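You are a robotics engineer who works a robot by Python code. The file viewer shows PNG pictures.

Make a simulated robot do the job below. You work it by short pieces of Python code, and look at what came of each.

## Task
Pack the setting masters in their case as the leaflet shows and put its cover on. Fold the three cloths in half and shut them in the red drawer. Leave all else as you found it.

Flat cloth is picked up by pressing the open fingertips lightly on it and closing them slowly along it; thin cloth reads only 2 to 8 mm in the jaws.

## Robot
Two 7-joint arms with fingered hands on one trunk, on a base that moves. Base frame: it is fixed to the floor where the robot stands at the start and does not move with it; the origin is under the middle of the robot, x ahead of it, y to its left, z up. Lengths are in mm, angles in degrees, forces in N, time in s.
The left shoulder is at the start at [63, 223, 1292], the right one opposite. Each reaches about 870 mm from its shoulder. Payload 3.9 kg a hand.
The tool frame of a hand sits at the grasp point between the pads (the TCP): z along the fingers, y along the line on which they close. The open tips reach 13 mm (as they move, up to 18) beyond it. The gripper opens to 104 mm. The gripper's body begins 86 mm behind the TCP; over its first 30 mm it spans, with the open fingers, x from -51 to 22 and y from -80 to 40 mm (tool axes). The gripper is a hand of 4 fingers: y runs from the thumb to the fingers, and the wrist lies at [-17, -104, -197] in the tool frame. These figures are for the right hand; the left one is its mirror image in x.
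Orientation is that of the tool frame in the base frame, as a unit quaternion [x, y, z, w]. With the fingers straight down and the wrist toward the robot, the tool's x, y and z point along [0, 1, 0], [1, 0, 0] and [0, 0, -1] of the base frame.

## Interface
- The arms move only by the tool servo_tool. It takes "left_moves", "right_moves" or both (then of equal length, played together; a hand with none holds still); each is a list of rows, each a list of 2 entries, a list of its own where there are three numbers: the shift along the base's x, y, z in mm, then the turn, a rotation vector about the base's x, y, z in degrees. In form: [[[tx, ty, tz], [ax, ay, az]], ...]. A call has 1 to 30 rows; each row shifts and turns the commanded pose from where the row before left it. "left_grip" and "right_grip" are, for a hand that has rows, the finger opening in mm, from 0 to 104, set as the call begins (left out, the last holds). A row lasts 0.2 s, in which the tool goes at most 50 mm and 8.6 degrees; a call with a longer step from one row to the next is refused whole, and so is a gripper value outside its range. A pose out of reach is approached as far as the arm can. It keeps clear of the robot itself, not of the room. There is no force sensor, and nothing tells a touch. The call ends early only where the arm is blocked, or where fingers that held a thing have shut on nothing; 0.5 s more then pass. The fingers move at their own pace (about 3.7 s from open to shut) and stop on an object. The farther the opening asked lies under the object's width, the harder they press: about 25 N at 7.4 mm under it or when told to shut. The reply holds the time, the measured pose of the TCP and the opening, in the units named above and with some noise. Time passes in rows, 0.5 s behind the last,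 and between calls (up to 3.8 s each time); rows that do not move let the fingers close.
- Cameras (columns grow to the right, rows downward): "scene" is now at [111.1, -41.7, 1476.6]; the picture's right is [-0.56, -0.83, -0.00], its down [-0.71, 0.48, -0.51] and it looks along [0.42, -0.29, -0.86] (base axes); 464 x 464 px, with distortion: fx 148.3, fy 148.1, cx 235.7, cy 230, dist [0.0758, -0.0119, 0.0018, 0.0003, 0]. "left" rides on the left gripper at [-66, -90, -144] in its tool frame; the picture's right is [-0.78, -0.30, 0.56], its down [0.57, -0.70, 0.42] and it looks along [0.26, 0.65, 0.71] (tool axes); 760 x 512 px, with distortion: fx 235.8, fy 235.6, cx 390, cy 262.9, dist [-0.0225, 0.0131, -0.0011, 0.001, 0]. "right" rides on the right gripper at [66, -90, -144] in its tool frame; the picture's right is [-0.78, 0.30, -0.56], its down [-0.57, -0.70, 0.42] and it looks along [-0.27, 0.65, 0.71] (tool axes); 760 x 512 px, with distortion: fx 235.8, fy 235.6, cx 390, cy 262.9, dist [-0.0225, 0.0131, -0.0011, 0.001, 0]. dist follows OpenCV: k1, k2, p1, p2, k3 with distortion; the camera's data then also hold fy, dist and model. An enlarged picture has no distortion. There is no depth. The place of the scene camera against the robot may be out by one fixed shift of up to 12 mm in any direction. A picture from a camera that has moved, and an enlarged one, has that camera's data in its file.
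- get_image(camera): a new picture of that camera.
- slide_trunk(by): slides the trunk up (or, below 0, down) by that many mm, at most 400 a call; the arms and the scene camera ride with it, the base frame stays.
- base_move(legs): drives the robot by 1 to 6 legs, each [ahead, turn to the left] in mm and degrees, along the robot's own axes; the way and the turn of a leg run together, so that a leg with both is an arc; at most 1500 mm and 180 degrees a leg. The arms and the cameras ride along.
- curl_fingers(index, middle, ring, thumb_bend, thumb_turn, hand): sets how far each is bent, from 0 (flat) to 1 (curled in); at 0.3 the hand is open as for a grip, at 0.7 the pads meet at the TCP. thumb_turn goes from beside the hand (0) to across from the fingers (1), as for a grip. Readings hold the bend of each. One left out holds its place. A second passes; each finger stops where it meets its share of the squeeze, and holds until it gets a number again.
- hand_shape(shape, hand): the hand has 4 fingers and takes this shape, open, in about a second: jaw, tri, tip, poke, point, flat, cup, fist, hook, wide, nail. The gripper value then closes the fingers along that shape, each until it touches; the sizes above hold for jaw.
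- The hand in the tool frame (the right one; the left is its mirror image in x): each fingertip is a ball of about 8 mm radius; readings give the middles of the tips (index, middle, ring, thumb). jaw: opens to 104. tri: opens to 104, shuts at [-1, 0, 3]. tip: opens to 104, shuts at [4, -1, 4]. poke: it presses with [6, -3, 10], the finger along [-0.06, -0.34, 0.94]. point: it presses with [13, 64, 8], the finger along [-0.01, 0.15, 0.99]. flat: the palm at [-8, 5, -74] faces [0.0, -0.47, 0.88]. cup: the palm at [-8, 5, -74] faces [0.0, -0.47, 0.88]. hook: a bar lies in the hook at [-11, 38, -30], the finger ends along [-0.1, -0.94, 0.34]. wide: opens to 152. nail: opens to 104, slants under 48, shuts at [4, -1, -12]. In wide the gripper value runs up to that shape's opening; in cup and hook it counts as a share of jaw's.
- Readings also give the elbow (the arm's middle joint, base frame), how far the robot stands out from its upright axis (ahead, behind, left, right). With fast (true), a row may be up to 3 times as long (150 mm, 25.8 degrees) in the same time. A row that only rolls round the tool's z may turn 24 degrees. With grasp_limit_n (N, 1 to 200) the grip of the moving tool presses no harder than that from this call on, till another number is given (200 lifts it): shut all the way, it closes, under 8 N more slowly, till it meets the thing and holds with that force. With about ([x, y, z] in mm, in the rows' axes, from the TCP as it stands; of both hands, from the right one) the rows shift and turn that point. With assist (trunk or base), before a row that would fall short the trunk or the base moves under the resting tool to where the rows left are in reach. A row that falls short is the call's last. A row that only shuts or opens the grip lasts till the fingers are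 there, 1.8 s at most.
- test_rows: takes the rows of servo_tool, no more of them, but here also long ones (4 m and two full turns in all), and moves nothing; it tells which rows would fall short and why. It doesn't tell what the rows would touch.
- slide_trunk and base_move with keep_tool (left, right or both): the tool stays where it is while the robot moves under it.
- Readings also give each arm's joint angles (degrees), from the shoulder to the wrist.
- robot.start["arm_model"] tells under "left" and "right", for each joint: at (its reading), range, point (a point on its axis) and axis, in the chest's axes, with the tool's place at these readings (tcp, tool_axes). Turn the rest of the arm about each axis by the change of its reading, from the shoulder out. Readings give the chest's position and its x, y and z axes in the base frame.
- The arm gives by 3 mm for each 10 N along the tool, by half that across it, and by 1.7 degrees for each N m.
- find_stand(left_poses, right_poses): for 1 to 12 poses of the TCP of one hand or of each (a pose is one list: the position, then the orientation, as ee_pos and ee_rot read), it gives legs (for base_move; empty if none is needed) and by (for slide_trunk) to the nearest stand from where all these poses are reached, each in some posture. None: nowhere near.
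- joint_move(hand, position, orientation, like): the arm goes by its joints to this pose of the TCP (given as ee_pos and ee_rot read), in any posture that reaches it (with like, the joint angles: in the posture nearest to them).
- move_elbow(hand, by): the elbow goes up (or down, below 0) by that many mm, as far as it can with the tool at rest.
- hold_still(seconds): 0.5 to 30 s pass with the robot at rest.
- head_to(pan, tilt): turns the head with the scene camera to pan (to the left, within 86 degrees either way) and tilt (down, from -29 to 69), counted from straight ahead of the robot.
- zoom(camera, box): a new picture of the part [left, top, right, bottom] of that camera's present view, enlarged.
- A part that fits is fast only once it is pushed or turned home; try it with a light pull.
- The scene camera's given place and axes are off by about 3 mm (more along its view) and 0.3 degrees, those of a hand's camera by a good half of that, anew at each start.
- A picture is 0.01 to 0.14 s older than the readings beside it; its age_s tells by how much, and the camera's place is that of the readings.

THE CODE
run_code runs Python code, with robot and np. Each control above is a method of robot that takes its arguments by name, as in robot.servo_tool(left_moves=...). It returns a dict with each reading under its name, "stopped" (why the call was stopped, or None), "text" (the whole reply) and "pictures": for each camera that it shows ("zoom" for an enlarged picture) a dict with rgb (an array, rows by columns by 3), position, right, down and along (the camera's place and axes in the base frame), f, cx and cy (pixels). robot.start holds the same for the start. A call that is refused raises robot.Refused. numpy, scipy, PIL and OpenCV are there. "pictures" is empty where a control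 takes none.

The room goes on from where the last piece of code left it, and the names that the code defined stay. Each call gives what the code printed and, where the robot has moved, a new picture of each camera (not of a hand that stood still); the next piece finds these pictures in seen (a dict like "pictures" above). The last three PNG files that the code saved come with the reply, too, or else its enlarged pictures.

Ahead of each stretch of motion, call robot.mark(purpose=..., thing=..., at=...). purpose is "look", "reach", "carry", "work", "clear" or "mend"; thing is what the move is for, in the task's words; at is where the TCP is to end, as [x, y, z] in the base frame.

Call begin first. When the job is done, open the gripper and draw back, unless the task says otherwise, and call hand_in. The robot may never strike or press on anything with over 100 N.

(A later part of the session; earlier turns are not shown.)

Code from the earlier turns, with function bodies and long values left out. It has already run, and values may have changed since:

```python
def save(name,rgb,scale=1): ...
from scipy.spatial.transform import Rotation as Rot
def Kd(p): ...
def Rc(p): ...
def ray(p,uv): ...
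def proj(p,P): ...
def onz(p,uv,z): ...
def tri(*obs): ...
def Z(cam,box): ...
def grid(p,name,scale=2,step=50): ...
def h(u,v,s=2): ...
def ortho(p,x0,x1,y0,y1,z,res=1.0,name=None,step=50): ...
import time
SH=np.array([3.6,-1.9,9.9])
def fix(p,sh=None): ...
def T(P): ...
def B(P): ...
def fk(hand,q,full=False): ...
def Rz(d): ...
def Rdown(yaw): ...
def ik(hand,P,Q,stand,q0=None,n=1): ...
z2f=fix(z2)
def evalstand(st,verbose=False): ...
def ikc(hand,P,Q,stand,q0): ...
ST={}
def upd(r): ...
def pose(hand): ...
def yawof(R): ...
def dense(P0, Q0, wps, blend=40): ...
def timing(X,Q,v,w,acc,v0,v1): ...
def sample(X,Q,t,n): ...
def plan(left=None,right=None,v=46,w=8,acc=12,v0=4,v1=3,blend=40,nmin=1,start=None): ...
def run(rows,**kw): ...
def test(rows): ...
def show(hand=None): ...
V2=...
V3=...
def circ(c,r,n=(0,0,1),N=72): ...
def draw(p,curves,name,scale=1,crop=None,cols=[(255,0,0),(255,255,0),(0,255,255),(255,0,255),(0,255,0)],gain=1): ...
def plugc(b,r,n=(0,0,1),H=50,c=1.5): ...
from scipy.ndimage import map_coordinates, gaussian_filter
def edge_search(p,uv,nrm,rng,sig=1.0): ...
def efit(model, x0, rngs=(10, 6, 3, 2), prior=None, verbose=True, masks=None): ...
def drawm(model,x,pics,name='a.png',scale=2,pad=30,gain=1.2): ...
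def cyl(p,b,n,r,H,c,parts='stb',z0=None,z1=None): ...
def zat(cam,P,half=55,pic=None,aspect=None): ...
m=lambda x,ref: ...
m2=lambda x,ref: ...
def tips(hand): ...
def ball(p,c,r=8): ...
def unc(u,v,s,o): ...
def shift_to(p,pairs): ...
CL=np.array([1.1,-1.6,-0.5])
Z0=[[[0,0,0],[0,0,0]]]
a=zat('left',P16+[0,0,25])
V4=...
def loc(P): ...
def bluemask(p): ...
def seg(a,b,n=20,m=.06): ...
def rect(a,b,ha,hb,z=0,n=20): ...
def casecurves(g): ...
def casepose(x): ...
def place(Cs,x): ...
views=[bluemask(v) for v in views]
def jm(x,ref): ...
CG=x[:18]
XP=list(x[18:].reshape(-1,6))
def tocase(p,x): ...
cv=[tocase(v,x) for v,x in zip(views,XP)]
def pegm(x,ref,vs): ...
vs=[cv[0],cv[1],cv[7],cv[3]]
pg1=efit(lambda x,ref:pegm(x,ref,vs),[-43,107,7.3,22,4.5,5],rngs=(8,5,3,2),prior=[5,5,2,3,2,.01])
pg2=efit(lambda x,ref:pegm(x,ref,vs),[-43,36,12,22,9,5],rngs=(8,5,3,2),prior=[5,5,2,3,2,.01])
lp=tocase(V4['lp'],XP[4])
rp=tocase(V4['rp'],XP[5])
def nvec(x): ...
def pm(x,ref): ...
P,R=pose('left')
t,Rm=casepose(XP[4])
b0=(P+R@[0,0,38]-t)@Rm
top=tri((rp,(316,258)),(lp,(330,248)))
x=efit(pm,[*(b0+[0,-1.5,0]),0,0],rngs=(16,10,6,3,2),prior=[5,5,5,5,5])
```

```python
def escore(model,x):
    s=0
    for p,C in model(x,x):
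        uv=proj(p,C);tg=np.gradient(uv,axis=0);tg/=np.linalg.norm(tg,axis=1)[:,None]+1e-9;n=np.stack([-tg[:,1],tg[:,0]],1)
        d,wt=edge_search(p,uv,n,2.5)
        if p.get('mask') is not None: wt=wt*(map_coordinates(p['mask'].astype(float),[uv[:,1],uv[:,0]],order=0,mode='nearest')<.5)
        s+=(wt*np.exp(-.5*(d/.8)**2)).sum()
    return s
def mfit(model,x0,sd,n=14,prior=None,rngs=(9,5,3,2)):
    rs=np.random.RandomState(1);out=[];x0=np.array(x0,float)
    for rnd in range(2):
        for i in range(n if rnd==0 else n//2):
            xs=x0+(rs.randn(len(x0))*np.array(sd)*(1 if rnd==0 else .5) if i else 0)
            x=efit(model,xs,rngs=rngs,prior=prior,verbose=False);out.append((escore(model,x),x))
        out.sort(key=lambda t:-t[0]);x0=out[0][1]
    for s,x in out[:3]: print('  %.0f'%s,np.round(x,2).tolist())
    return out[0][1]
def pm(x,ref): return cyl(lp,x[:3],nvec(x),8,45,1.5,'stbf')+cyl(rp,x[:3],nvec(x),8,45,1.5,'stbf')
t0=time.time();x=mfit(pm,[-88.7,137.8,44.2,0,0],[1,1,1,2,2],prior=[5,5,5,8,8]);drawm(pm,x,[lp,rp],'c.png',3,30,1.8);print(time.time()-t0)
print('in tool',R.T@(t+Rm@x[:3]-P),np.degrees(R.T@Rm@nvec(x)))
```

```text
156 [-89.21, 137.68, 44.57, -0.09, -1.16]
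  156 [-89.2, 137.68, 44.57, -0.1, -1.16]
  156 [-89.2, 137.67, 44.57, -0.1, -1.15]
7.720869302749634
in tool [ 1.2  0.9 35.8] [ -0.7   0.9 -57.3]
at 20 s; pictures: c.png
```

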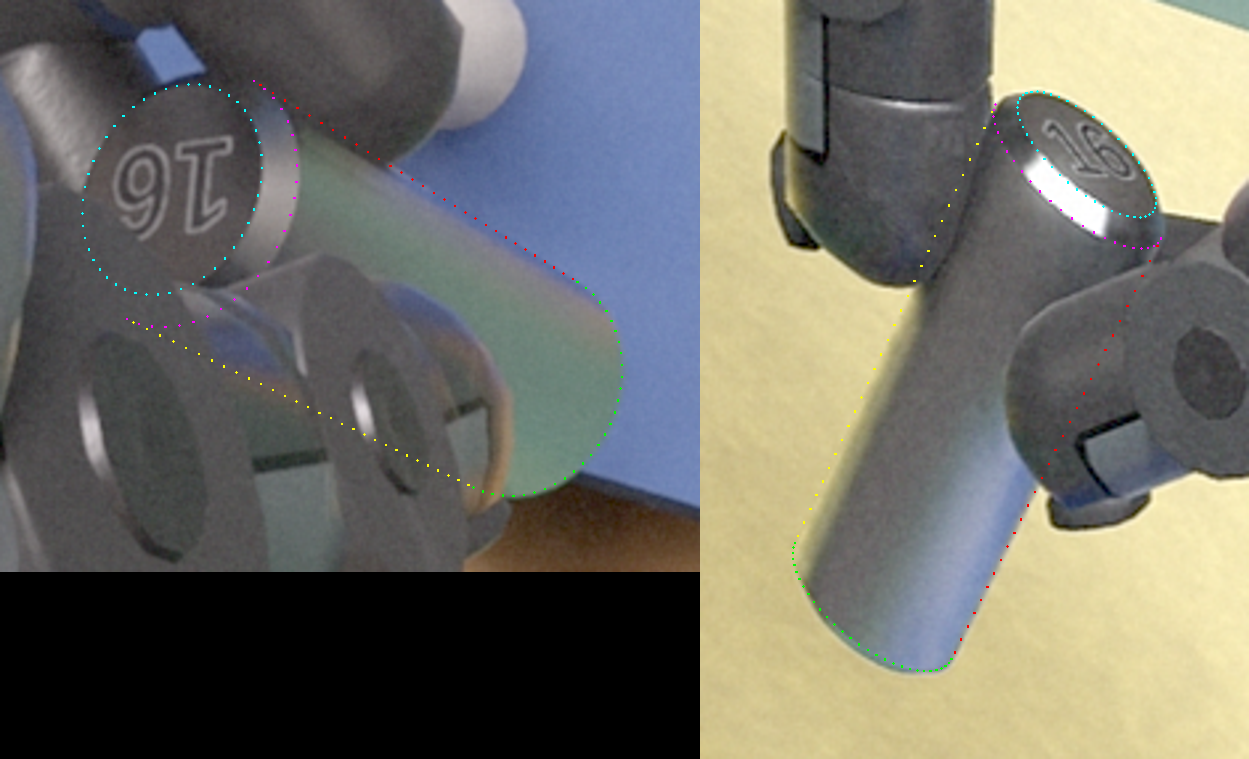

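```python
XL,XR=XP[4].copy(),XP[5].copy()
SEAT={'16':[CG[2],CG[3],0],'20':[CG[2],CG[4],0],'25':[CG[2],CG[5],0],'32':[CG[2],CG[6],0],'40':[CG[2],CG[7],0],'s1':[CG[13],CG[14],0],'s2':[CG[13],CG[15],0],'peg1':[pg1[0],pg1[1],0],'peg2':[pg2[0],pg2[1],0]}
def align(a,b):
    a=a/np.linalg.norm(a);b=b/np.linalg.norm(b);c=np.cross(a,b);s=np.linalg.norm(c)
    return Rot.from_rotvec(c/(s+1e-12)*np.arctan2(s,a@b)).as_matrix()
def goal(seat,dz,hb,hn,R):
    t,Rm=casepose(XL);R=align(R@hn,Rm[:,2])@R
    return t+Rm@(np.array(SEAT[seat])+[0,0,dz])-R@hb,R
def inhand(x):
    P,R=pose('left');t,Rm=casepose(XL);return R.T@(t+Rm@x[:3]-P),R.T@Rm@nvec(x)
def casefit(cam,x0,box=None):
    p=robot.get_image(camera=cam)['pictures'][cam]
    uv=proj(p,np.vstack(place(casecurves(CG),x0)));lo=np.maximum(uv.min(0)-10,0);hi=np.minimum(uv.max(0)+10,[760,512])
    v=bluemask(Z(cam,box or [*lo,*hi]))
    x=efit(lambda x,ref:[(v,c) for c in place(casecurves(CG),x)],x0,rngs=(14,8,4,2),prior=[6,6,6,.6,.6,.6]);return x,v
def look2(Pc,hl=55,hr=43):
    global XL,XR,vl,vr,lp,rp
    XL,vl=casefit('left',XL);XR,vr=casefit('right',XR)
    t,Rm=casepose(XL);lp=tocase(zat('left',t+Rm@Pc,hl),XL);t,Rm=casepose(XR);rp=tocase(zat('right',t+Rm@Pc,hr),XR)
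def plugfit(r_,hb,hn,seat,H=45,sd=[1,1,1,2,2],parts='stbf'):
    P,R=pose('left');t,Rm=casepose(XL);look2((P+R@hb-t)@Rm+[0,0,H/2])
    t,Rm=casepose(XL);b=(P+R@hb-t)@Rm;n=Rm.T@R@hn
    m=lambda x,ref:cyl(lp,x[:3],nvec(x),r_,H,1.5,parts)+cyl(rp,x[:3],nvec(x),r_,H,1.5,parts)
    x=mfit(m,[*b,*np.degrees(np.arctan(n[:2]/n[2]))],sd,prior=[5,5,5,8,8])
    hole=circ(SEAT[seat],r_+.62);drawm(lambda x,ref:m(x,ref)+[(lp,hole),(rp,hole)],x,[lp,rp],'c.png',3,30,1.7)
    print('off seat',np.round(x[:3]-SEAT[seat],2).tolist(),'tilt',x[3:],'in hand',inhand(x)[0],np.degrees(inhand(x)[1][:2]));return x
hb,hn=inhand(x)
G,RG=goal('16',4,hb,hn,Rdown(-55));print(G)
robot.mark(purpose='carry',thing='setting master 16',at=G.tolist())
run(plan(left=[(G+[0,0,36],RG,25),(G,RG)]));show('left')
x=plugfit(8,hb,hn,'16')
```

```text
[ 634.2 -101.8  925.1]
left [ 634.5 -101.7  924.7] yaw -55.2 z-axis [-0.1 -1.3] gap 7.8 q [9.9, 22.2, -32.8, 113.7, 10.0, -72.8, 25.2] elbow [462.1, 308.9, 1025.1]
base [154.4, 153.3, -37.3] chest [153.9, 148.5, 1290.0] t 22.3
fit n=443/461 med 0.24 px [0.54, -2.21, -3.57, -0.14, 0.13, 0.42]
fit n=318/461 med 0.01 px [0.5, -1.08, -0.92, 0.13, 0.39, -0.01]
  157 [46.28, 112.97, 4.13, 0.09, 0.23]
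  157 [46.28, 112.97, 4.11, 0.11, 0.2]
  157 [46.29, 112.96, 4.1, 0.1, 0.22]
off seat [1.27, 0.65, 4.13] tilt [0.1 0.2] in hand [ 1.4  0.9 36. ] [-0.4  0.9]
at 22 s; pictures: scene, left, c.png
```

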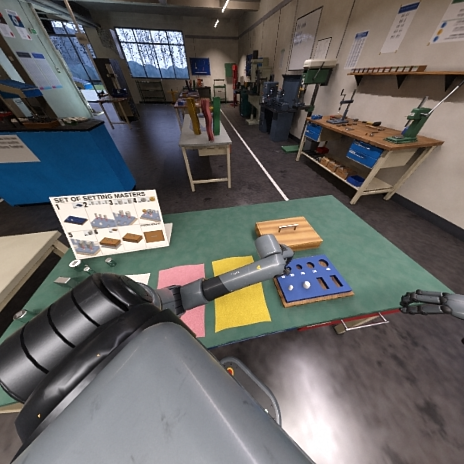

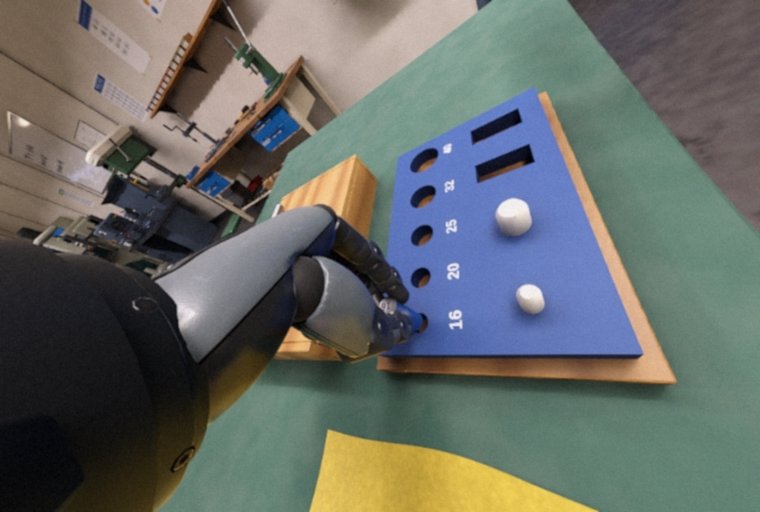

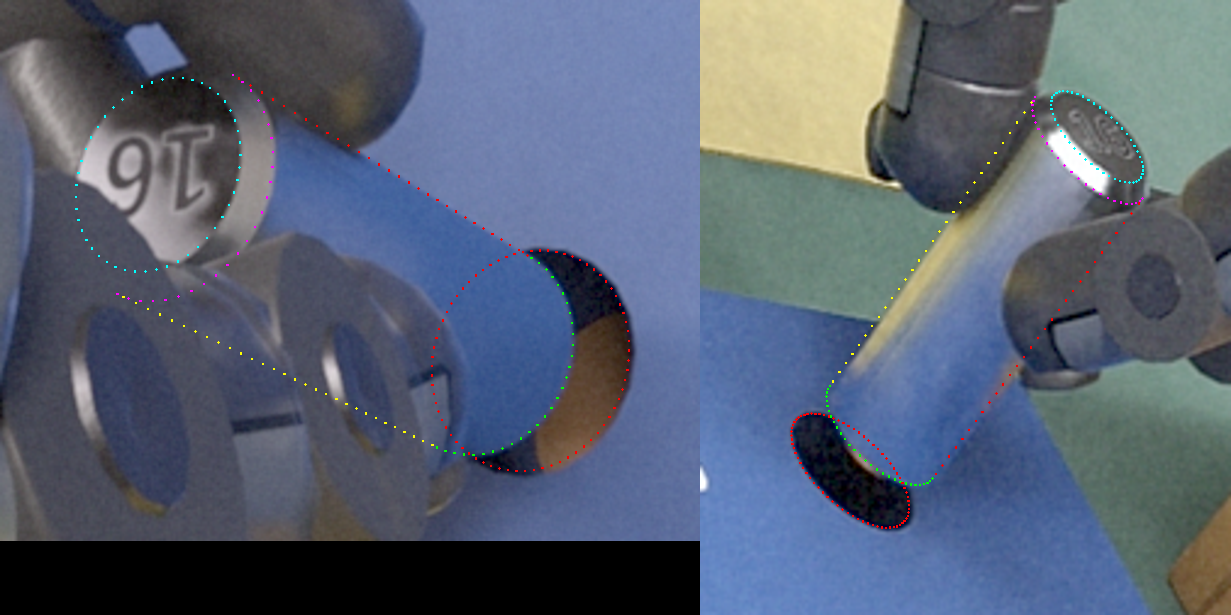

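```python
def insert(x,seat,depth,thing,v=5):
    hb,hn=inhand(x);P,R=pose('left')
    G1,R1=goal(seat,min(1.5,x[2]-1),hb,hn,R);G2,_=goal(seat,-depth,hb,hn,R)
    robot.mark(purpose='carry',thing=thing,at=G2.tolist())
    r1=plan(left=[(G1,R1)],v=v,acc=2,v0=1.5,v1=1,nmin=2);r2=plan(left=[(G2,R1)],v=v,acc=2,v0=1.5,v1=2,start={'left':(G1,R1)})
    run({'left_moves':r1['left_moves']+r2['left_moves']});show('left');print('aim',G2,ST['left_fingertips']);return hb,hn
hb,hn=insert(x,'16',19.5,'setting master 16')
def seated(r_,seat,H=45,z=-18):
    look2(np.array(SEAT[seat])+[0,0,15])
    m=lambda x,ref:sum([cyl(p,x[:3],nvec(x),r_,H,1.5,'stf',z0=22) for p in(lp,rp)],[])
    x=mfit(m,[*SEAT[seat][:2],z,0,0],[.5,.5,2,1,1],n=8,prior=[2,2,8,4,4]);hole=circ(SEAT[seat],r_+.62)
    drawm(lambda x,ref:m(x,ref)+[(lp,hole),(rp,hole)],x,[lp,rp],'c.png',3,30,1.7);print('off seat',x[:3]-SEAT[seat],'tilt',x[3:],'in hand',inhand(x)[0]);return x
x=seated(8,'16')
```

```text
left [ 632.8 -103.   902.4] yaw -55.2 z-axis [ 0.1 -1.4] gap 7.8 q [8.8, 21.8, -33.9, 111.0, 8.6, -69.2, 25.4] elbow [456.0, 312.0, 1023.1]
base [154.4, 153.3, -37.3] chest [153.6, 148.6, 1290.1] t 24.0
aim [ 633.3 -102.7  901.1] [[-8.5, 11.2, 4.3], [10.3, 9.8, 3.2], [30.0, -3.7, -65.1], [0.0, -12.7, 1.5]]
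fit n=424/461 med 0.25 px [0.58, -2.47, -4.51, -0.16, 0.09, 0.42]
fit n=314/461 med 0.05 px [0.39, -1.11, -0.82, 0.11, 0.41, -0.01]
  103 [45.34, 111.46, -16.93, -1.0, 1.26]
  102 [45.38, 111.42, -16.92, -1.05, 1.32]
  101 [46.44, 112.51, -17.05, -2.18, -0.05]
off seat [  0.3  -0.9 -16.9] tilt [-1.   1.3] in hand [ 1.8  2.  35.7]
at 24 s; pictures: scene, left, c.png
```

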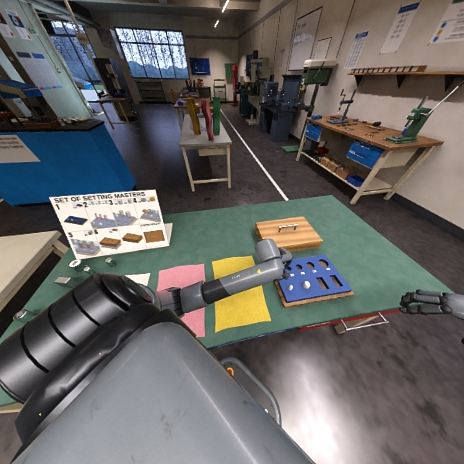

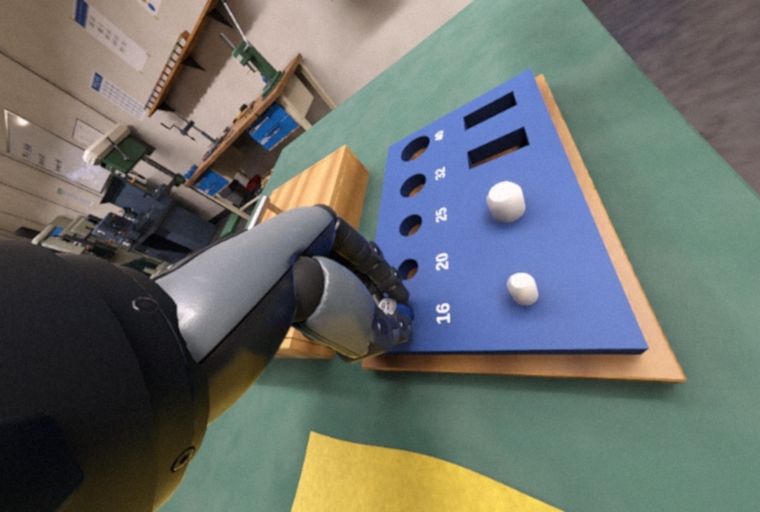

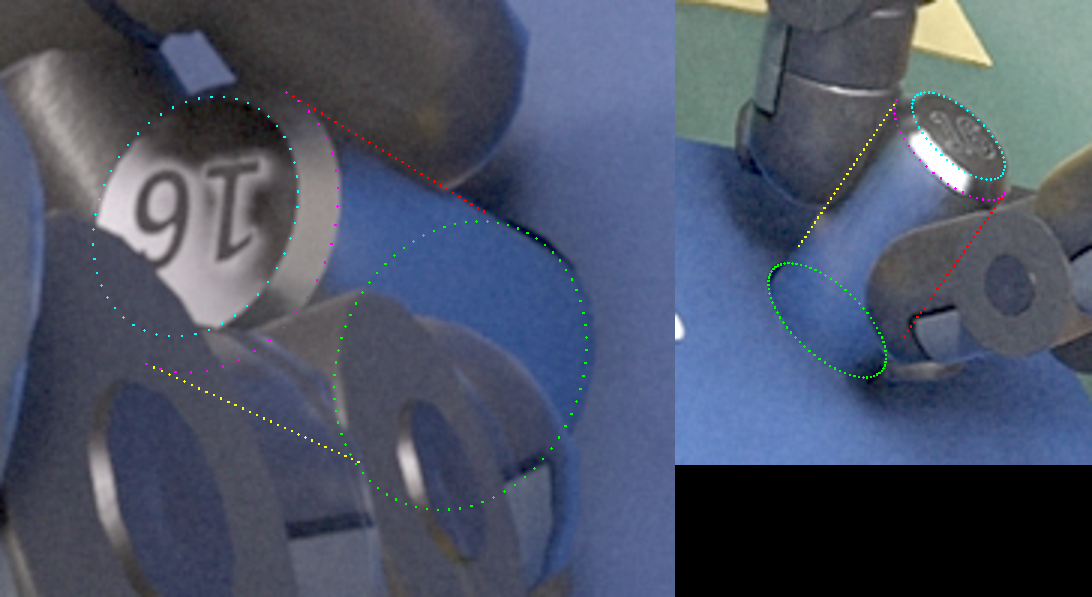

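```python
def botm(x,ref):
    z=x[0];a0,hA,hB=CG[13],CG[16],CG[17];out=[]
    for p in (cv[1],cv[7]):
        b0=CG[14];out.append((p,seg([a0-hA+8,b0+hB,z],[a0+hA,b0+hB,z])))
        out.append((p,seg([a0+hA,b0+hB,z],[a0+hA,b0,z])))
    return out
xx=efit(botm,[-17.5],rngs=(6,3,2));drawm(botm,xx,[cv[1],cv[7]],'a.png',4)
def wm(x,ref):
    out=[]
    for p in (cv[0],cv[2],cv[7],cv[3]):
        out.append((p,seg([-CG[0],-130,x[0]],[-CG[0],100,x[0]],40)))
        out.append((p,seg([-x[1],-130,x[0]],[-x[1],100,x[0]],40)))
        out.append((p,seg([-x[1],-130,x[2]],[-x[1],100,x[2]],40)))
    for p in (cv[0],cv[3]): out.append((p,seg([-90,x[3],x[0]],[90,x[3],x[0]],40)))
    out.append((cv[2],seg([-90,-x[3],x[0]],[90,-x[3],x[0]],40)))
    return out
xx=efit(wm,[-17.5,99,-31,149],rngs=(6,3,2));drawm(wm,xx,[cv[0],cv[2]],'b.png',4)
```

```text
fit n=76/80 med 0.02 px [-17.72]
fit n=540/600 med 0.48 px [-17.89, 101.54, -30.17, 150.75]
at 24 s; pictures: a.png, b.png
```

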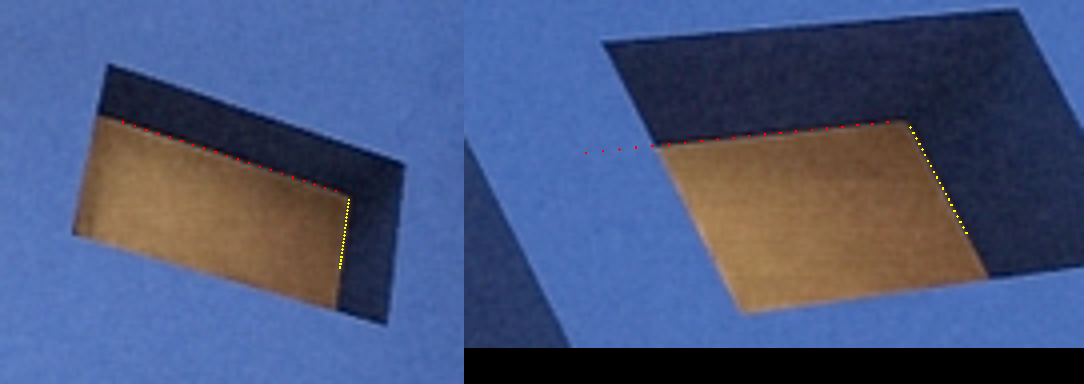

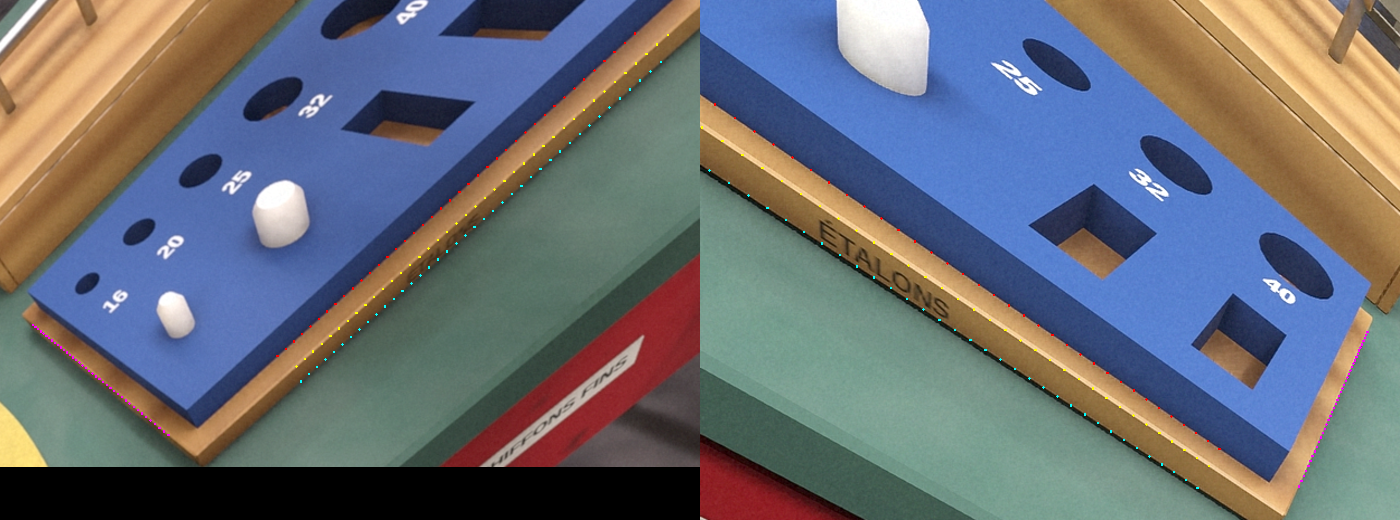

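```python
def dz(d,n=2,hand='left',**kw): return upd(robot.servo_tool(**{hand+'_moves':[[[0,0,d/n],[0,0,0]]]*n},**kw))
robot.mark(purpose='work',thing='setting master 16',at=[633,-103,899])
dz(-3);show('left');print(ST['left_fingertips']);x=seated(8,'16')
```

```text
left [ 632.7 -103.2  902. ] yaw -55.2 z-axis [ 0.1 -1.5] gap 7.8 q [8.8, 21.7, -33.9, 110.8, 8.4, -69.0, 25.4] elbow [455.9, 311.1, 1022.0]
base [154.4, 153.3, -37.3] chest [153.0, 149.1, 1290.1] t 24.5
[[-8.5, 11.2, 4.3], [10.3, 9.8, 3.2], [30.0, -3.7, -65.1], [0.0, -12.7, 1.5]]
fit n=418/461 med 0.24 px [0.57, -2.28, -3.77, -0.17, 0.07, 0.42]
fit n=311/461 med 0.07 px [0.19, -0.9, -0.6, 0.09, 0.38, -0.01]
  116 [45.52, 111.24, -17.94, -1.23, 0.96]
  109 [46.74, 112.19, -18.01, -2.6, -0.17]
  109 [46.65, 112.22, -18.03, -2.49, -0.19]
off seat [  0.5  -1.1 -17.9] tilt [-1.2  1. ] in hand [ 2.2  1.9 35.6]
at 25 s; pictures: scene, c.png
```

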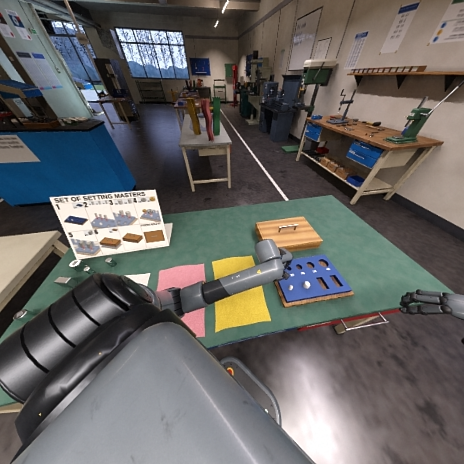

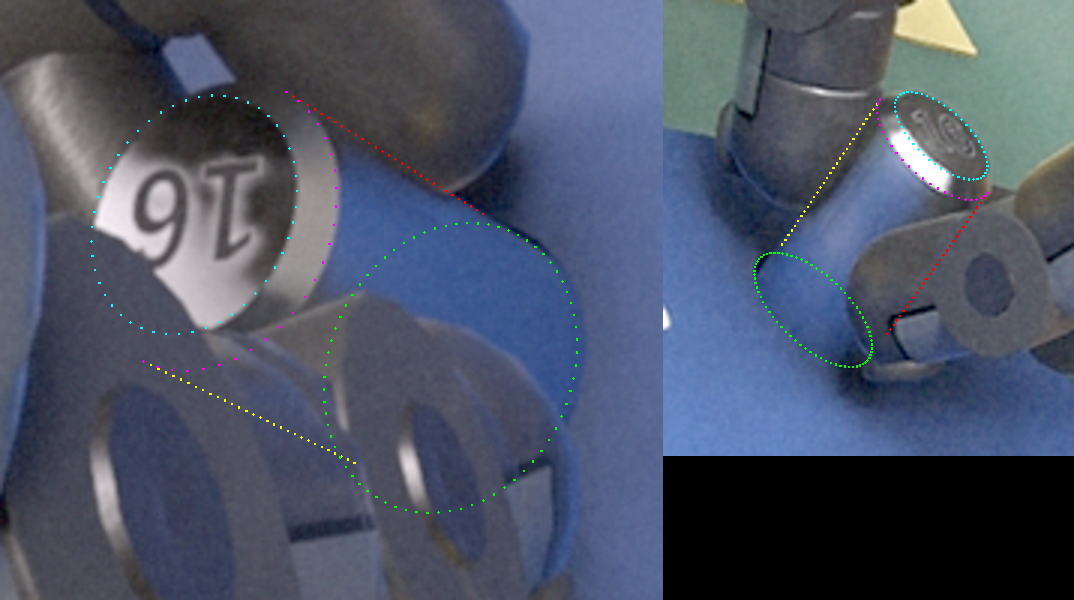

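```python
robot.mark(purpose='work',thing='setting master 16',at=[633,-103,905])
r=dz(7,3);show('left');print(ST['left_fingertips']);x=seated(8,'16',z=-16.5)
```

```text
left [ 632.7 -102.7  904.6] yaw -55.2 z-axis [-0.1 -1.3] gap 7.8 q [8.9, 21.8, -33.7, 111.4, 8.7, -69.8, 25.4] elbow [455.9, 311.0, 1023.0]
base [154.4, 153.3, -37.3] chest [153.7, 148.6, 1289.9] t 25.4
[[-8.5, 11.2, 4.3], [10.3, 9.8, 3.2], [30.0, -3.7, -65.1], [0.0, -12.7, 1.5]]
fit n=425/461 med 0.24 px [0.75, -2.43, -2.87, -0.13, 0.11, 0.4]
fit n=318/461 med 0.02 px [0.4, -1.11, -0.75, 0.1, 0.41, 0.0]
  124 [45.02, 111.83, -16.54, -0.6, 0.84]
  124 [44.97, 111.84, -16.54, -0.53, 0.84]
  124 [44.99, 111.83, -16.54, -0.56, 0.85]
off seat [  0.   -0.5 -16.5] tilt [-0.6  0.8] in hand [ 1.8  2.  35.8]
at 25 s; pictures: scene, c.png
```

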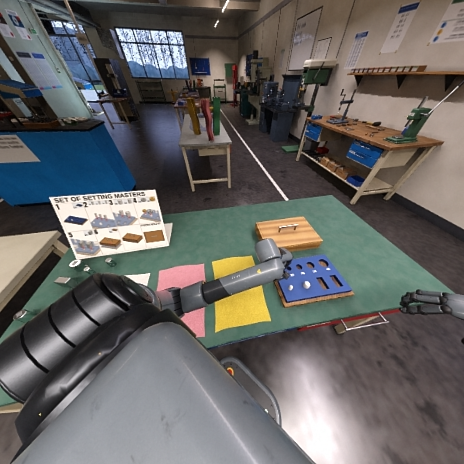

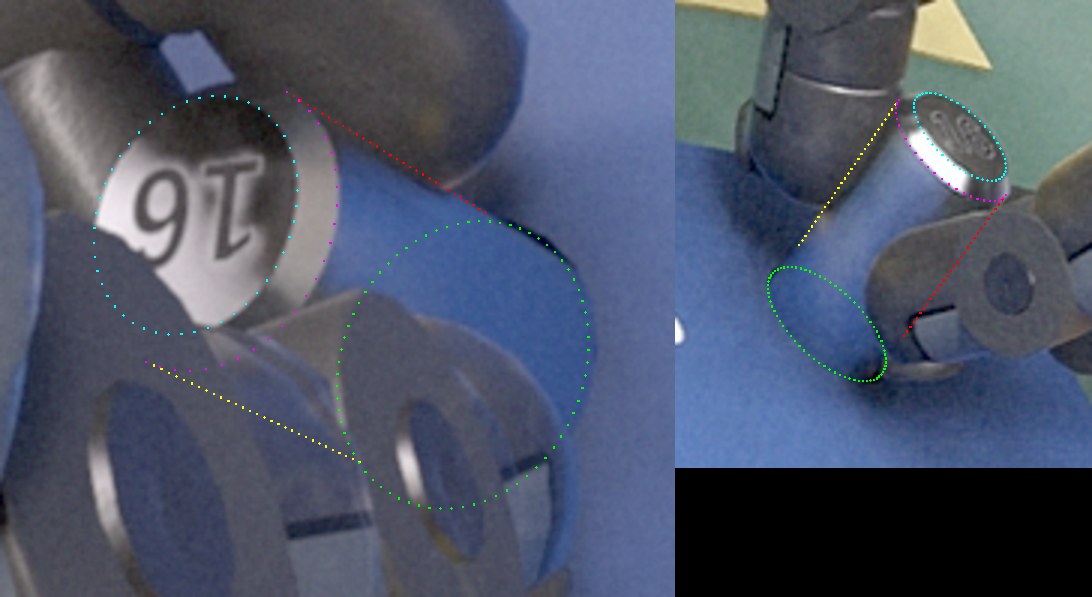

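```python
g=robot.get_image(camera='left');print(g['text'],g['taken'],g['pictures']['left']['position'],g['pictures']['left']['age_s'], lp['age_s'],vl['position'])
x=seated(8,'16',z=-16)
print(r['text'])
```

```text
taken  [ 528.7  -64.  1047.8] 0.126 0.126 [ 528.7  -64.  1047.8]
fit n=424/461 med 0.24 px [0.73, -2.41, -2.87, -0.12, 0.11, 0.4]
fit n=315/461 med 0.02 px [0.4, -1.11, -0.74, 0.1, 0.4, -0.01]
  127 [44.89, 111.86, -16.55, -0.43, 0.83]
  126 [44.89, 111.88, -16.55, -0.42, 0.82]
  126 [44.89, 111.87, -16.56, -0.42, 0.82]
off seat [ -0.1  -0.5 -16.6] tilt [-0.4  0.8] in hand [ 1.7  1.9 35.8]
time: 25.4
left_ee_pos: [632.7, -102.7, 904.6]
left_ee_rot: [0.954, 0.299, -0.004, 0.011]
left_finger_gap: 7.8
left_shape: tri
left_bend: [0.68, 0.69, 1.0, 0.66, 1.0]
left_fingertips: [[-8.5, 11.2, 4.3], [10.3, 9.8, 3.2], [30.0, -3.7, -65.1], [0.0, -12.7, 1.5]]
left_joint angles: [8.9, 21.8, -33.7, 111.4, 8.7, -69.8, 25.4]
left_elbow: [455.9, 311.0, 1023.0]
right_ee_pos: [400.9, -440.3, 1005.1]
right_ee_rot: [0.383, 0.924, 0.0, 0.001]
right_finger_gap: 103.7
right_shape: jaw
right_bend: [0.3, 0.3, 0.3, 0.3, 0.98]
right_fingertips: [[12.3, 58.6, 2.2], [-11.0, 60.2, 5.0], [-35.5, 60.7, 0.0], [0.5, -59.7, 1.9]]
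right_joint angles: [30.2, 65.2, -23.4, 91.7, 103.4, -79.8, -63.0]
right_elbow: [33.8, -348.2, 1200.0]
left joints allow a turn about the tool's z of: [220.0, -70.0]
trunk travel left (down, up): [-743.0, 197.0]
robot x, y, heading: [154.4, 153.3, -37.3]
stands out: [610.0, 240.0, 390.0, 540.0]
chest position: [153.7, 148.6, 1289.9]
chest axes: [[0.7954, -0.606, -0.0002], [0.606, 0.7954, 0.0001], [0.0001, -0.0002, 1.0]]
head pan, tilt: [35.0, 45.0]
at 25 s; pictures: c.png
```

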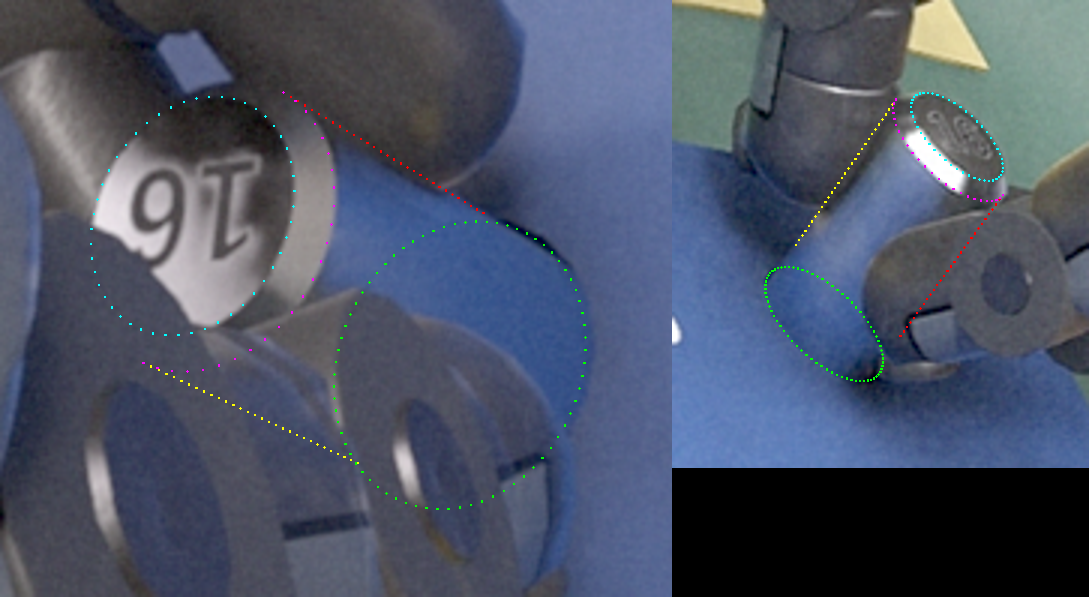

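```python
s3=fix(V3['s'],Rz(44.2)@SH)
T3={'20':(739,346),'25':(895,434),'32':(328,243),'40':(733,239)};T1={'20':(611,224),'25':(738,228),'32':(265,307),'40':(572,162)};TR={'20':(533,326),'25':(570,393),'32':(387,128),'40':(565,329)}
PART={}
for k in T3:
    a_=onz(s3,h(*T3[k]),900.5);b_=onz(z2f,h(*T1[k]),900.5);c_=tri((s3,h(*T3[k])),(z2f,h(*T1[k])),(V2['r_parts'],TR[k]));print(k,a_,b_,c_);PART[k]=(a_+b_)/2
print(onz(s3,h(95,538),875.5),onz(s3,h(307,475),875.5))
SHL=np.array([339,288])
def swing(a,b,ya,yb,z=975,za=None,zb=None,rmid=425):
    a=np.array(a,float);b=np.array(b,float);pa=a[:2]-SHL;pb=b[:2]-SHL;aa,ab=np.degrees(np.arctan2(pa[1],pa[0])),np.degrees(np.arctan2(pb[1],pb[0]))
    w=[]
    for ang in sorted([-17,17],reverse=bool(aa>ab)):
        t=(ang-aa)/(ab-aa);w.append(([*(SHL+rmid/np.cos(np.radians(17))*np.array([np.cos(np.radians(ang)),np.sin(np.radians(ang))])),z],Rdown(ya+(yb-ya)*t),150))
    return w
P,R=pose('left');H20=np.array([*PART['20'][:2],935]);
wp=[(P+[0,0,55],R,30)]+swing(P,H20,-55,28)+[(H20+[0,0,25],Rdown(28),25),(H20,Rdown(28))]
rows=plan(left=wp);r=test(rows)
```

```text
20 [686.2 762.1 900.5] [684.4 755.2 900.5] (array([688. , 762.6, 896.7]), [2.0, 2.2, 1.1])
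25 [728.3 698.1 900.5] [725.1 689.9 900.5] (array([730.4, 698.1, 896.4]), [2.3, 2.7, 0.7])
32 [517.7 867.7 900.5] [513.8 858.4 900.5] (array([517.7, 867.7, 897.1]), [2.6, 2.9, 0.7])
40 [720.4 831.1 900.5] [718.2 823.2 900.5] (array([722.9, 832.2, 896.2]), [2.1, 2.4, 0.8])
[362.7 728.6 875.5] [468.1 744.9 875.5]
25 rows: every row is in reach
left fingertips at the last pose, as now bent (base frame): [[698.0, 757.0, 932.0], [689.0, 773.0, 933.0], [667.0, 783.0, 1001.0], [673.0, 753.0, 934.0]]
at 25 s; pictures: scene
```

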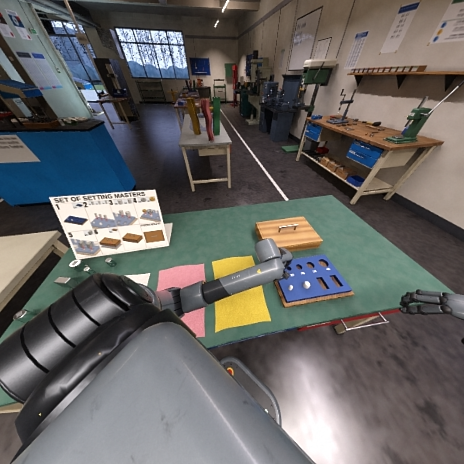

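```python
def settle(rows,n=1): return {k:v+Z0*n for k,v in rows.items()}
robot.mark(purpose='carry',thing='setting master 16',at=[633,-103,902])
dz(-3.5,2)
robot.mark(purpose='clear',thing='setting master 16',at=[633,-103,902])
upd(robot.servo_tool(left_moves=Z0,left_grip=30));print(ST['left_finger_gap'])
P,R=pose('left');H20=np.array([686,759,926.])
robot.mark(purpose='reach',thing='setting master 20',at=H20.tolist())
wp=[(P+[0,0,55],R,30)]+swing(P,H20,-55,28)+[(H20+[0,0,30],Rdown(28),25),(H20,Rdown(28))]
run(settle(plan(left=wp)),left_grip=38);show('left')
def lcam(P,half=55):
    p=zat('left',P,half);return fix(p,pose('left')[1]@CL)
def findplug(xy,r_,zt=850.5):
    global a
    a=lcam([*xy,zt+25]);m=lambda x,ref:cyl(a,x[:3],(0,0,1),r_,45,1.5,'stfb')
    x=mfit(m,[*xy,zt],[3,3,1],prior=[9,9,2],rngs=(20,12,6,3,2));drawm(m,x,[a],'c.png',2.5,60,1.5);return x
xp=findplug([686,759],10)
c=zat('right',[640,-105,900],43);save('b.png',c['rgb'])
```

```text
29.7
left [684.9 759.1 926. ] yaw 28.0 z-axis [-0.3  0.2] gap 36.7 q [-38.7, 32.0, 60.0, 87.0, 45.4, -57.8, 6.0] elbow [304.1, 514.0, 1111.1]
base [154.4, 153.3, -37.3] chest [153.7, 148.8, 1289.7] t 33.3
  78 [681.52, 758.29, 846.99]
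  78 [681.52, 758.28, 846.99]
  78 [681.52, 758.29, 846.99]
at 33 s; pictures: scene, left, c.png, b.png
```

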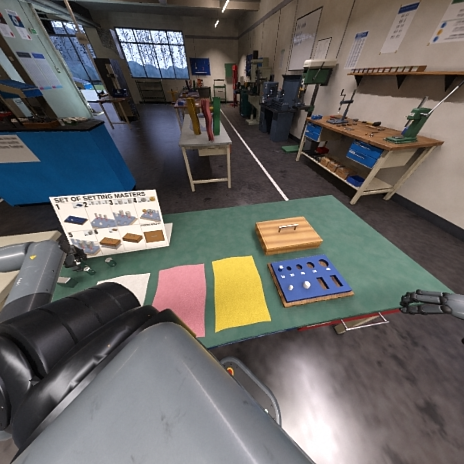

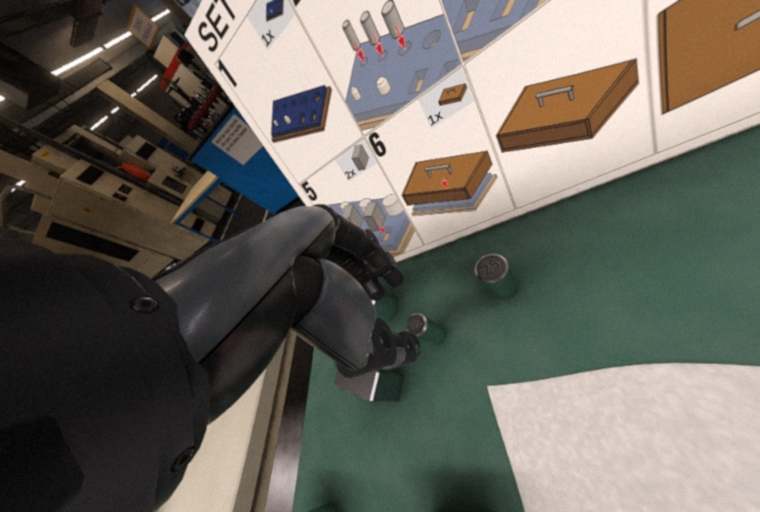

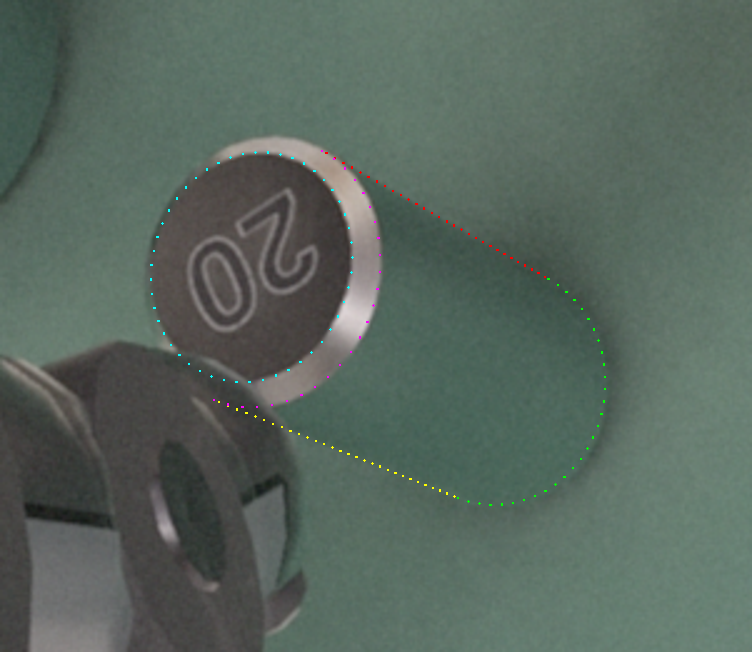

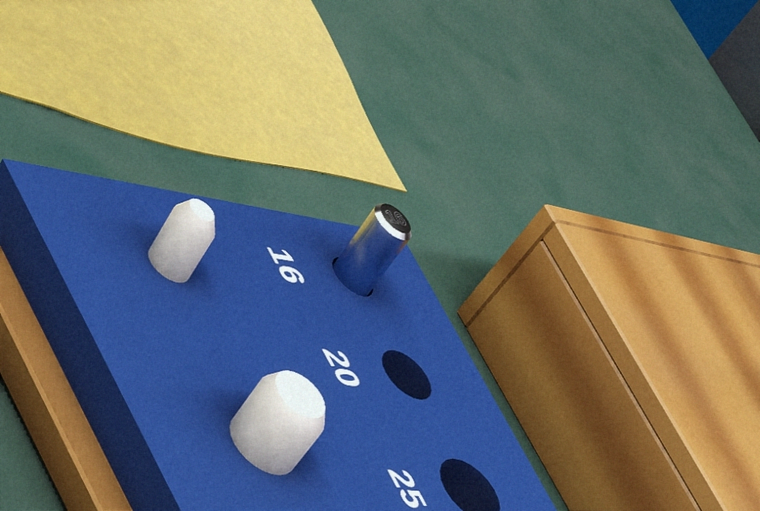

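```python
x25=findplug([724,694],12.5,847)
def grab(xp,yaw,thing,off=(0.9,0.3,37),force=15,**kw):
    R=Rdown(yaw);G=np.array(xp)-R@np.array(off);robot.mark(purpose='reach',thing=thing,at=G.tolist());P,_=pose('left')
    run(plan(left=[(np.r_[G[:2],G[2]+.6*(P[2]-G[2])],R,10),(G,R)],acc=6),**kw)
    upd(robot.servo_tool(left_moves=Z0,left_grip=0,grasp_limit_n=force));show('left');print(G,ST['left_fingertips'])
grab(xp,28,'setting master 20')
P,R=pose('left');a=zat('left',P+R@[0,0,15]);save('a.png',a['rgb'])
```

```text
90 [723.85, 693.8, 846.79]
  90 [723.85, 693.8, 846.79]
  90 [723.85, 693.8, 846.79]
left [682.  757.7 884.2] yaw 28.2 z-axis [0.1 0.1] gap 11.9 q [-36.4, 30.2, 57.5, 82.8, 43.9, -52.9, 4.3] elbow [306.9, 504.0, 1099.0]
base [154.4, 153.3, -37.3] chest [153.8, 148.9, 1289.6] t 36.8
[681.7 757.4 884. ] [[-8.0, 11.5, 4.0], [10.9, 12.5, 4.1], [29.9, -6.2, -58.8], [0.6, -17.3, 2.2]]
at 37 s; pictures: scene, left, c.png, a.png
```

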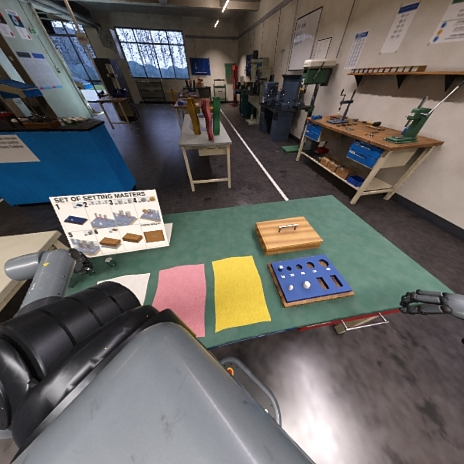

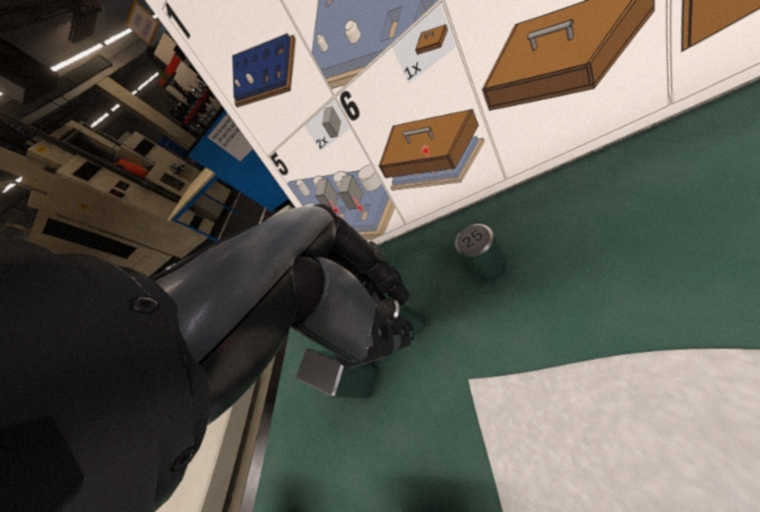

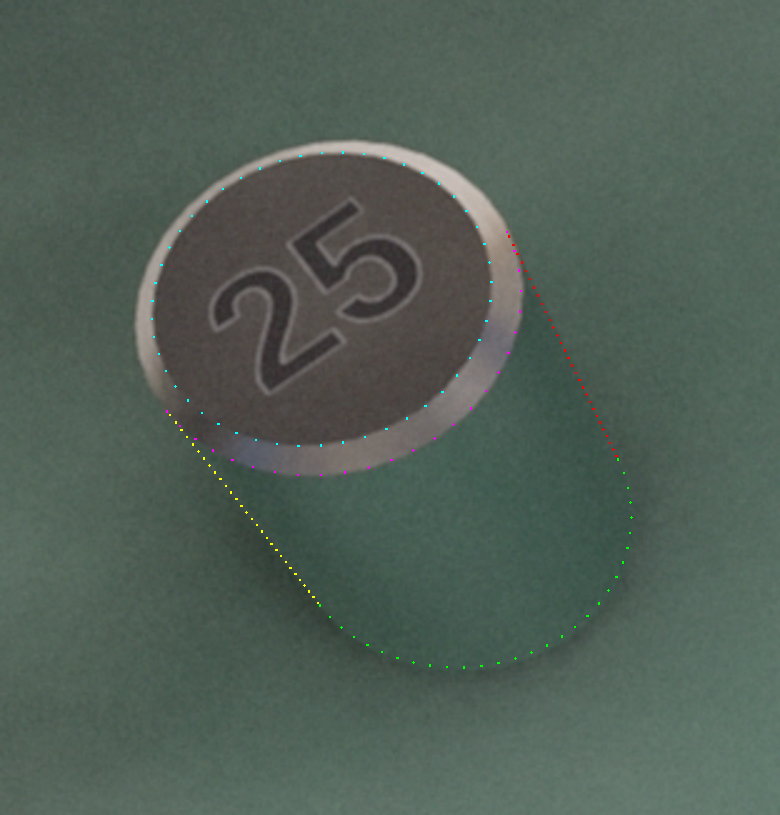

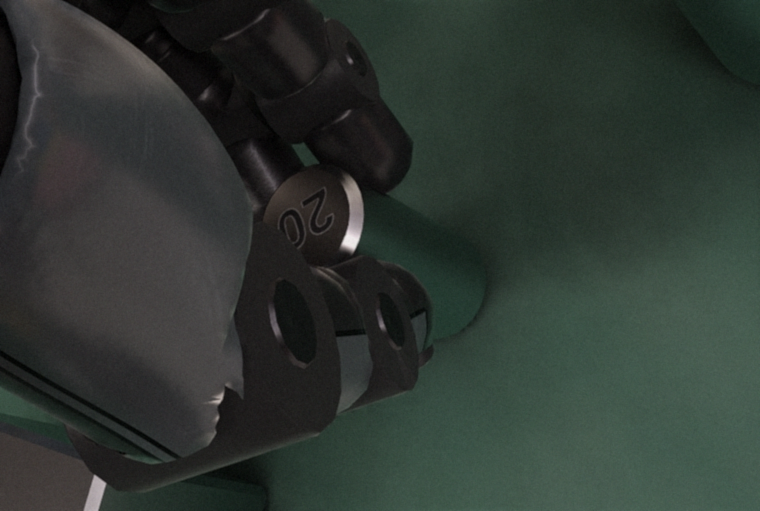

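```python
def totool(p):
    P,R=pose('left');q=dict(p);q['position']=(np.array(p['position'])-P)@R
    for k in('right','down','along'): q[k]=np.array(p[k])@R
    return q
def handfit(a,r_,b0=(0.5,0.5,36.5)):
    q=totool(a);m=lambda x,ref:cyl(q,x[:3],nvec(x)*[1,1,-1],r_,45,1.5,'stbf')
    x=mfit(m,[*b0,0,0],[1,1,.5,1.5,1.5],prior=[3,3,1,2,2]);drawm(m,x,[q],'a.png',2,30,1.8);return x[:3],nvec(x)*[1,1,-1]
hb,hn=handfit(a,10)
def carry(seat,yaw,thing,hb,hn,dzh=5,lift=68,over=45,z=985,dry=False):
    P,R=pose('left');G,RG=goal(seat,dzh,hb,hn,Rdown(yaw))
    wp=[(P+[0,0,lift+15],R,25)]+swing(P,G,yawof(R),yaw,z=z)+[(G+[0,0,over],RG,22),(G,RG)]
    rows=settle(plan(left=wp),1)
    if dry: return test(rows)
    robot.mark(purpose='carry',thing=thing,at=G.tolist());run(rows);show('left');print(G,ST['left_fingertips'])
XL=np.array([0.6,-2.3,-3.6,-0.14,0.1,0.42])
carry('20',-42,'setting master 20',hb,hn,dry=True)
```

```text
63 [0.28, -0.3, 36.96, 0.18, -0.49]
  63 [0.25, -0.32, 36.89, 0.18, -0.54]
  63 [0.3, -0.24, 37.09, 0.24, -0.46]
27 rows: every row is in reach
left fingertips at the last pose, as now bent (base frame): [[645.0, -161.0, 923.0], [659.0, -148.0, 923.0], [658.0, -121.0, 986.0], [630.0, -136.0, 925.0]]
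at 37 s; pictures: scene, a.png
```

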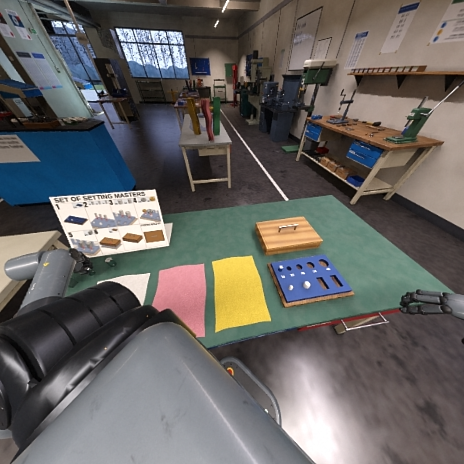

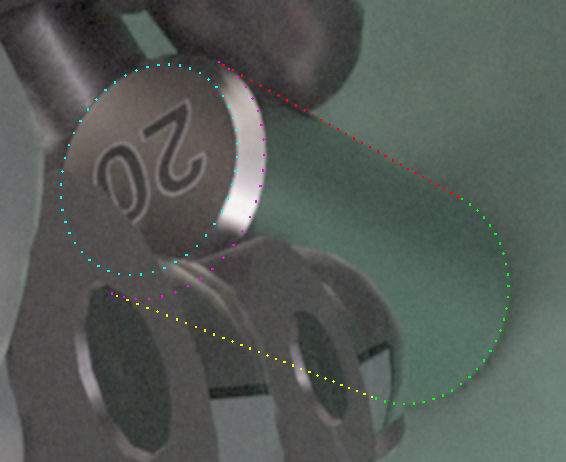

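```python
carry('20',-42,'setting master 20',hb,hn)
x=plugfit(10,hb,hn,'20')
```

```text
left [ 643.4 -148.1  927.1] yaw -41.8 z-axis [-0.5  0.3] gap 10.3 q [19.8, 17.1, -38.1, 102.9, 2.2, -78.5, 42.3] elbow [480.8, 255.1, 1032.9]
base [154.4, 153.3, -37.3] chest [153.7, 148.4, 1289.6] t 42.5
[ 642.  -147.7  926.6] [[-8.5, 9.6, 3.6], [11.1, 12.0, 3.3], [30.6, -3.8, -65.1], [0.8, -16.4, 3.1]]
fit n=441/461 med 0.25 px [0.52, -2.36, -3.77, -0.16, -0.01, 0.41]
fit n=312/461 med 0.04 px [0.47, -1.27, -0.98, 0.13, 0.39, -0.01]
  171 [47.83, 68.77, 4.78, 0.27, -0.88]
  170 [47.83, 68.77, 4.78, 0.28, -0.88]
  169 [47.83, 68.77, 4.79, 0.29, -0.87]
off seat [2.83, 0.57, 4.78] tilt [ 0.3 -0.9] in hand [ 2.2 -0.2 37.8] [-0.4  0.2]
at 43 s; pictures: scene, left, c.png
```

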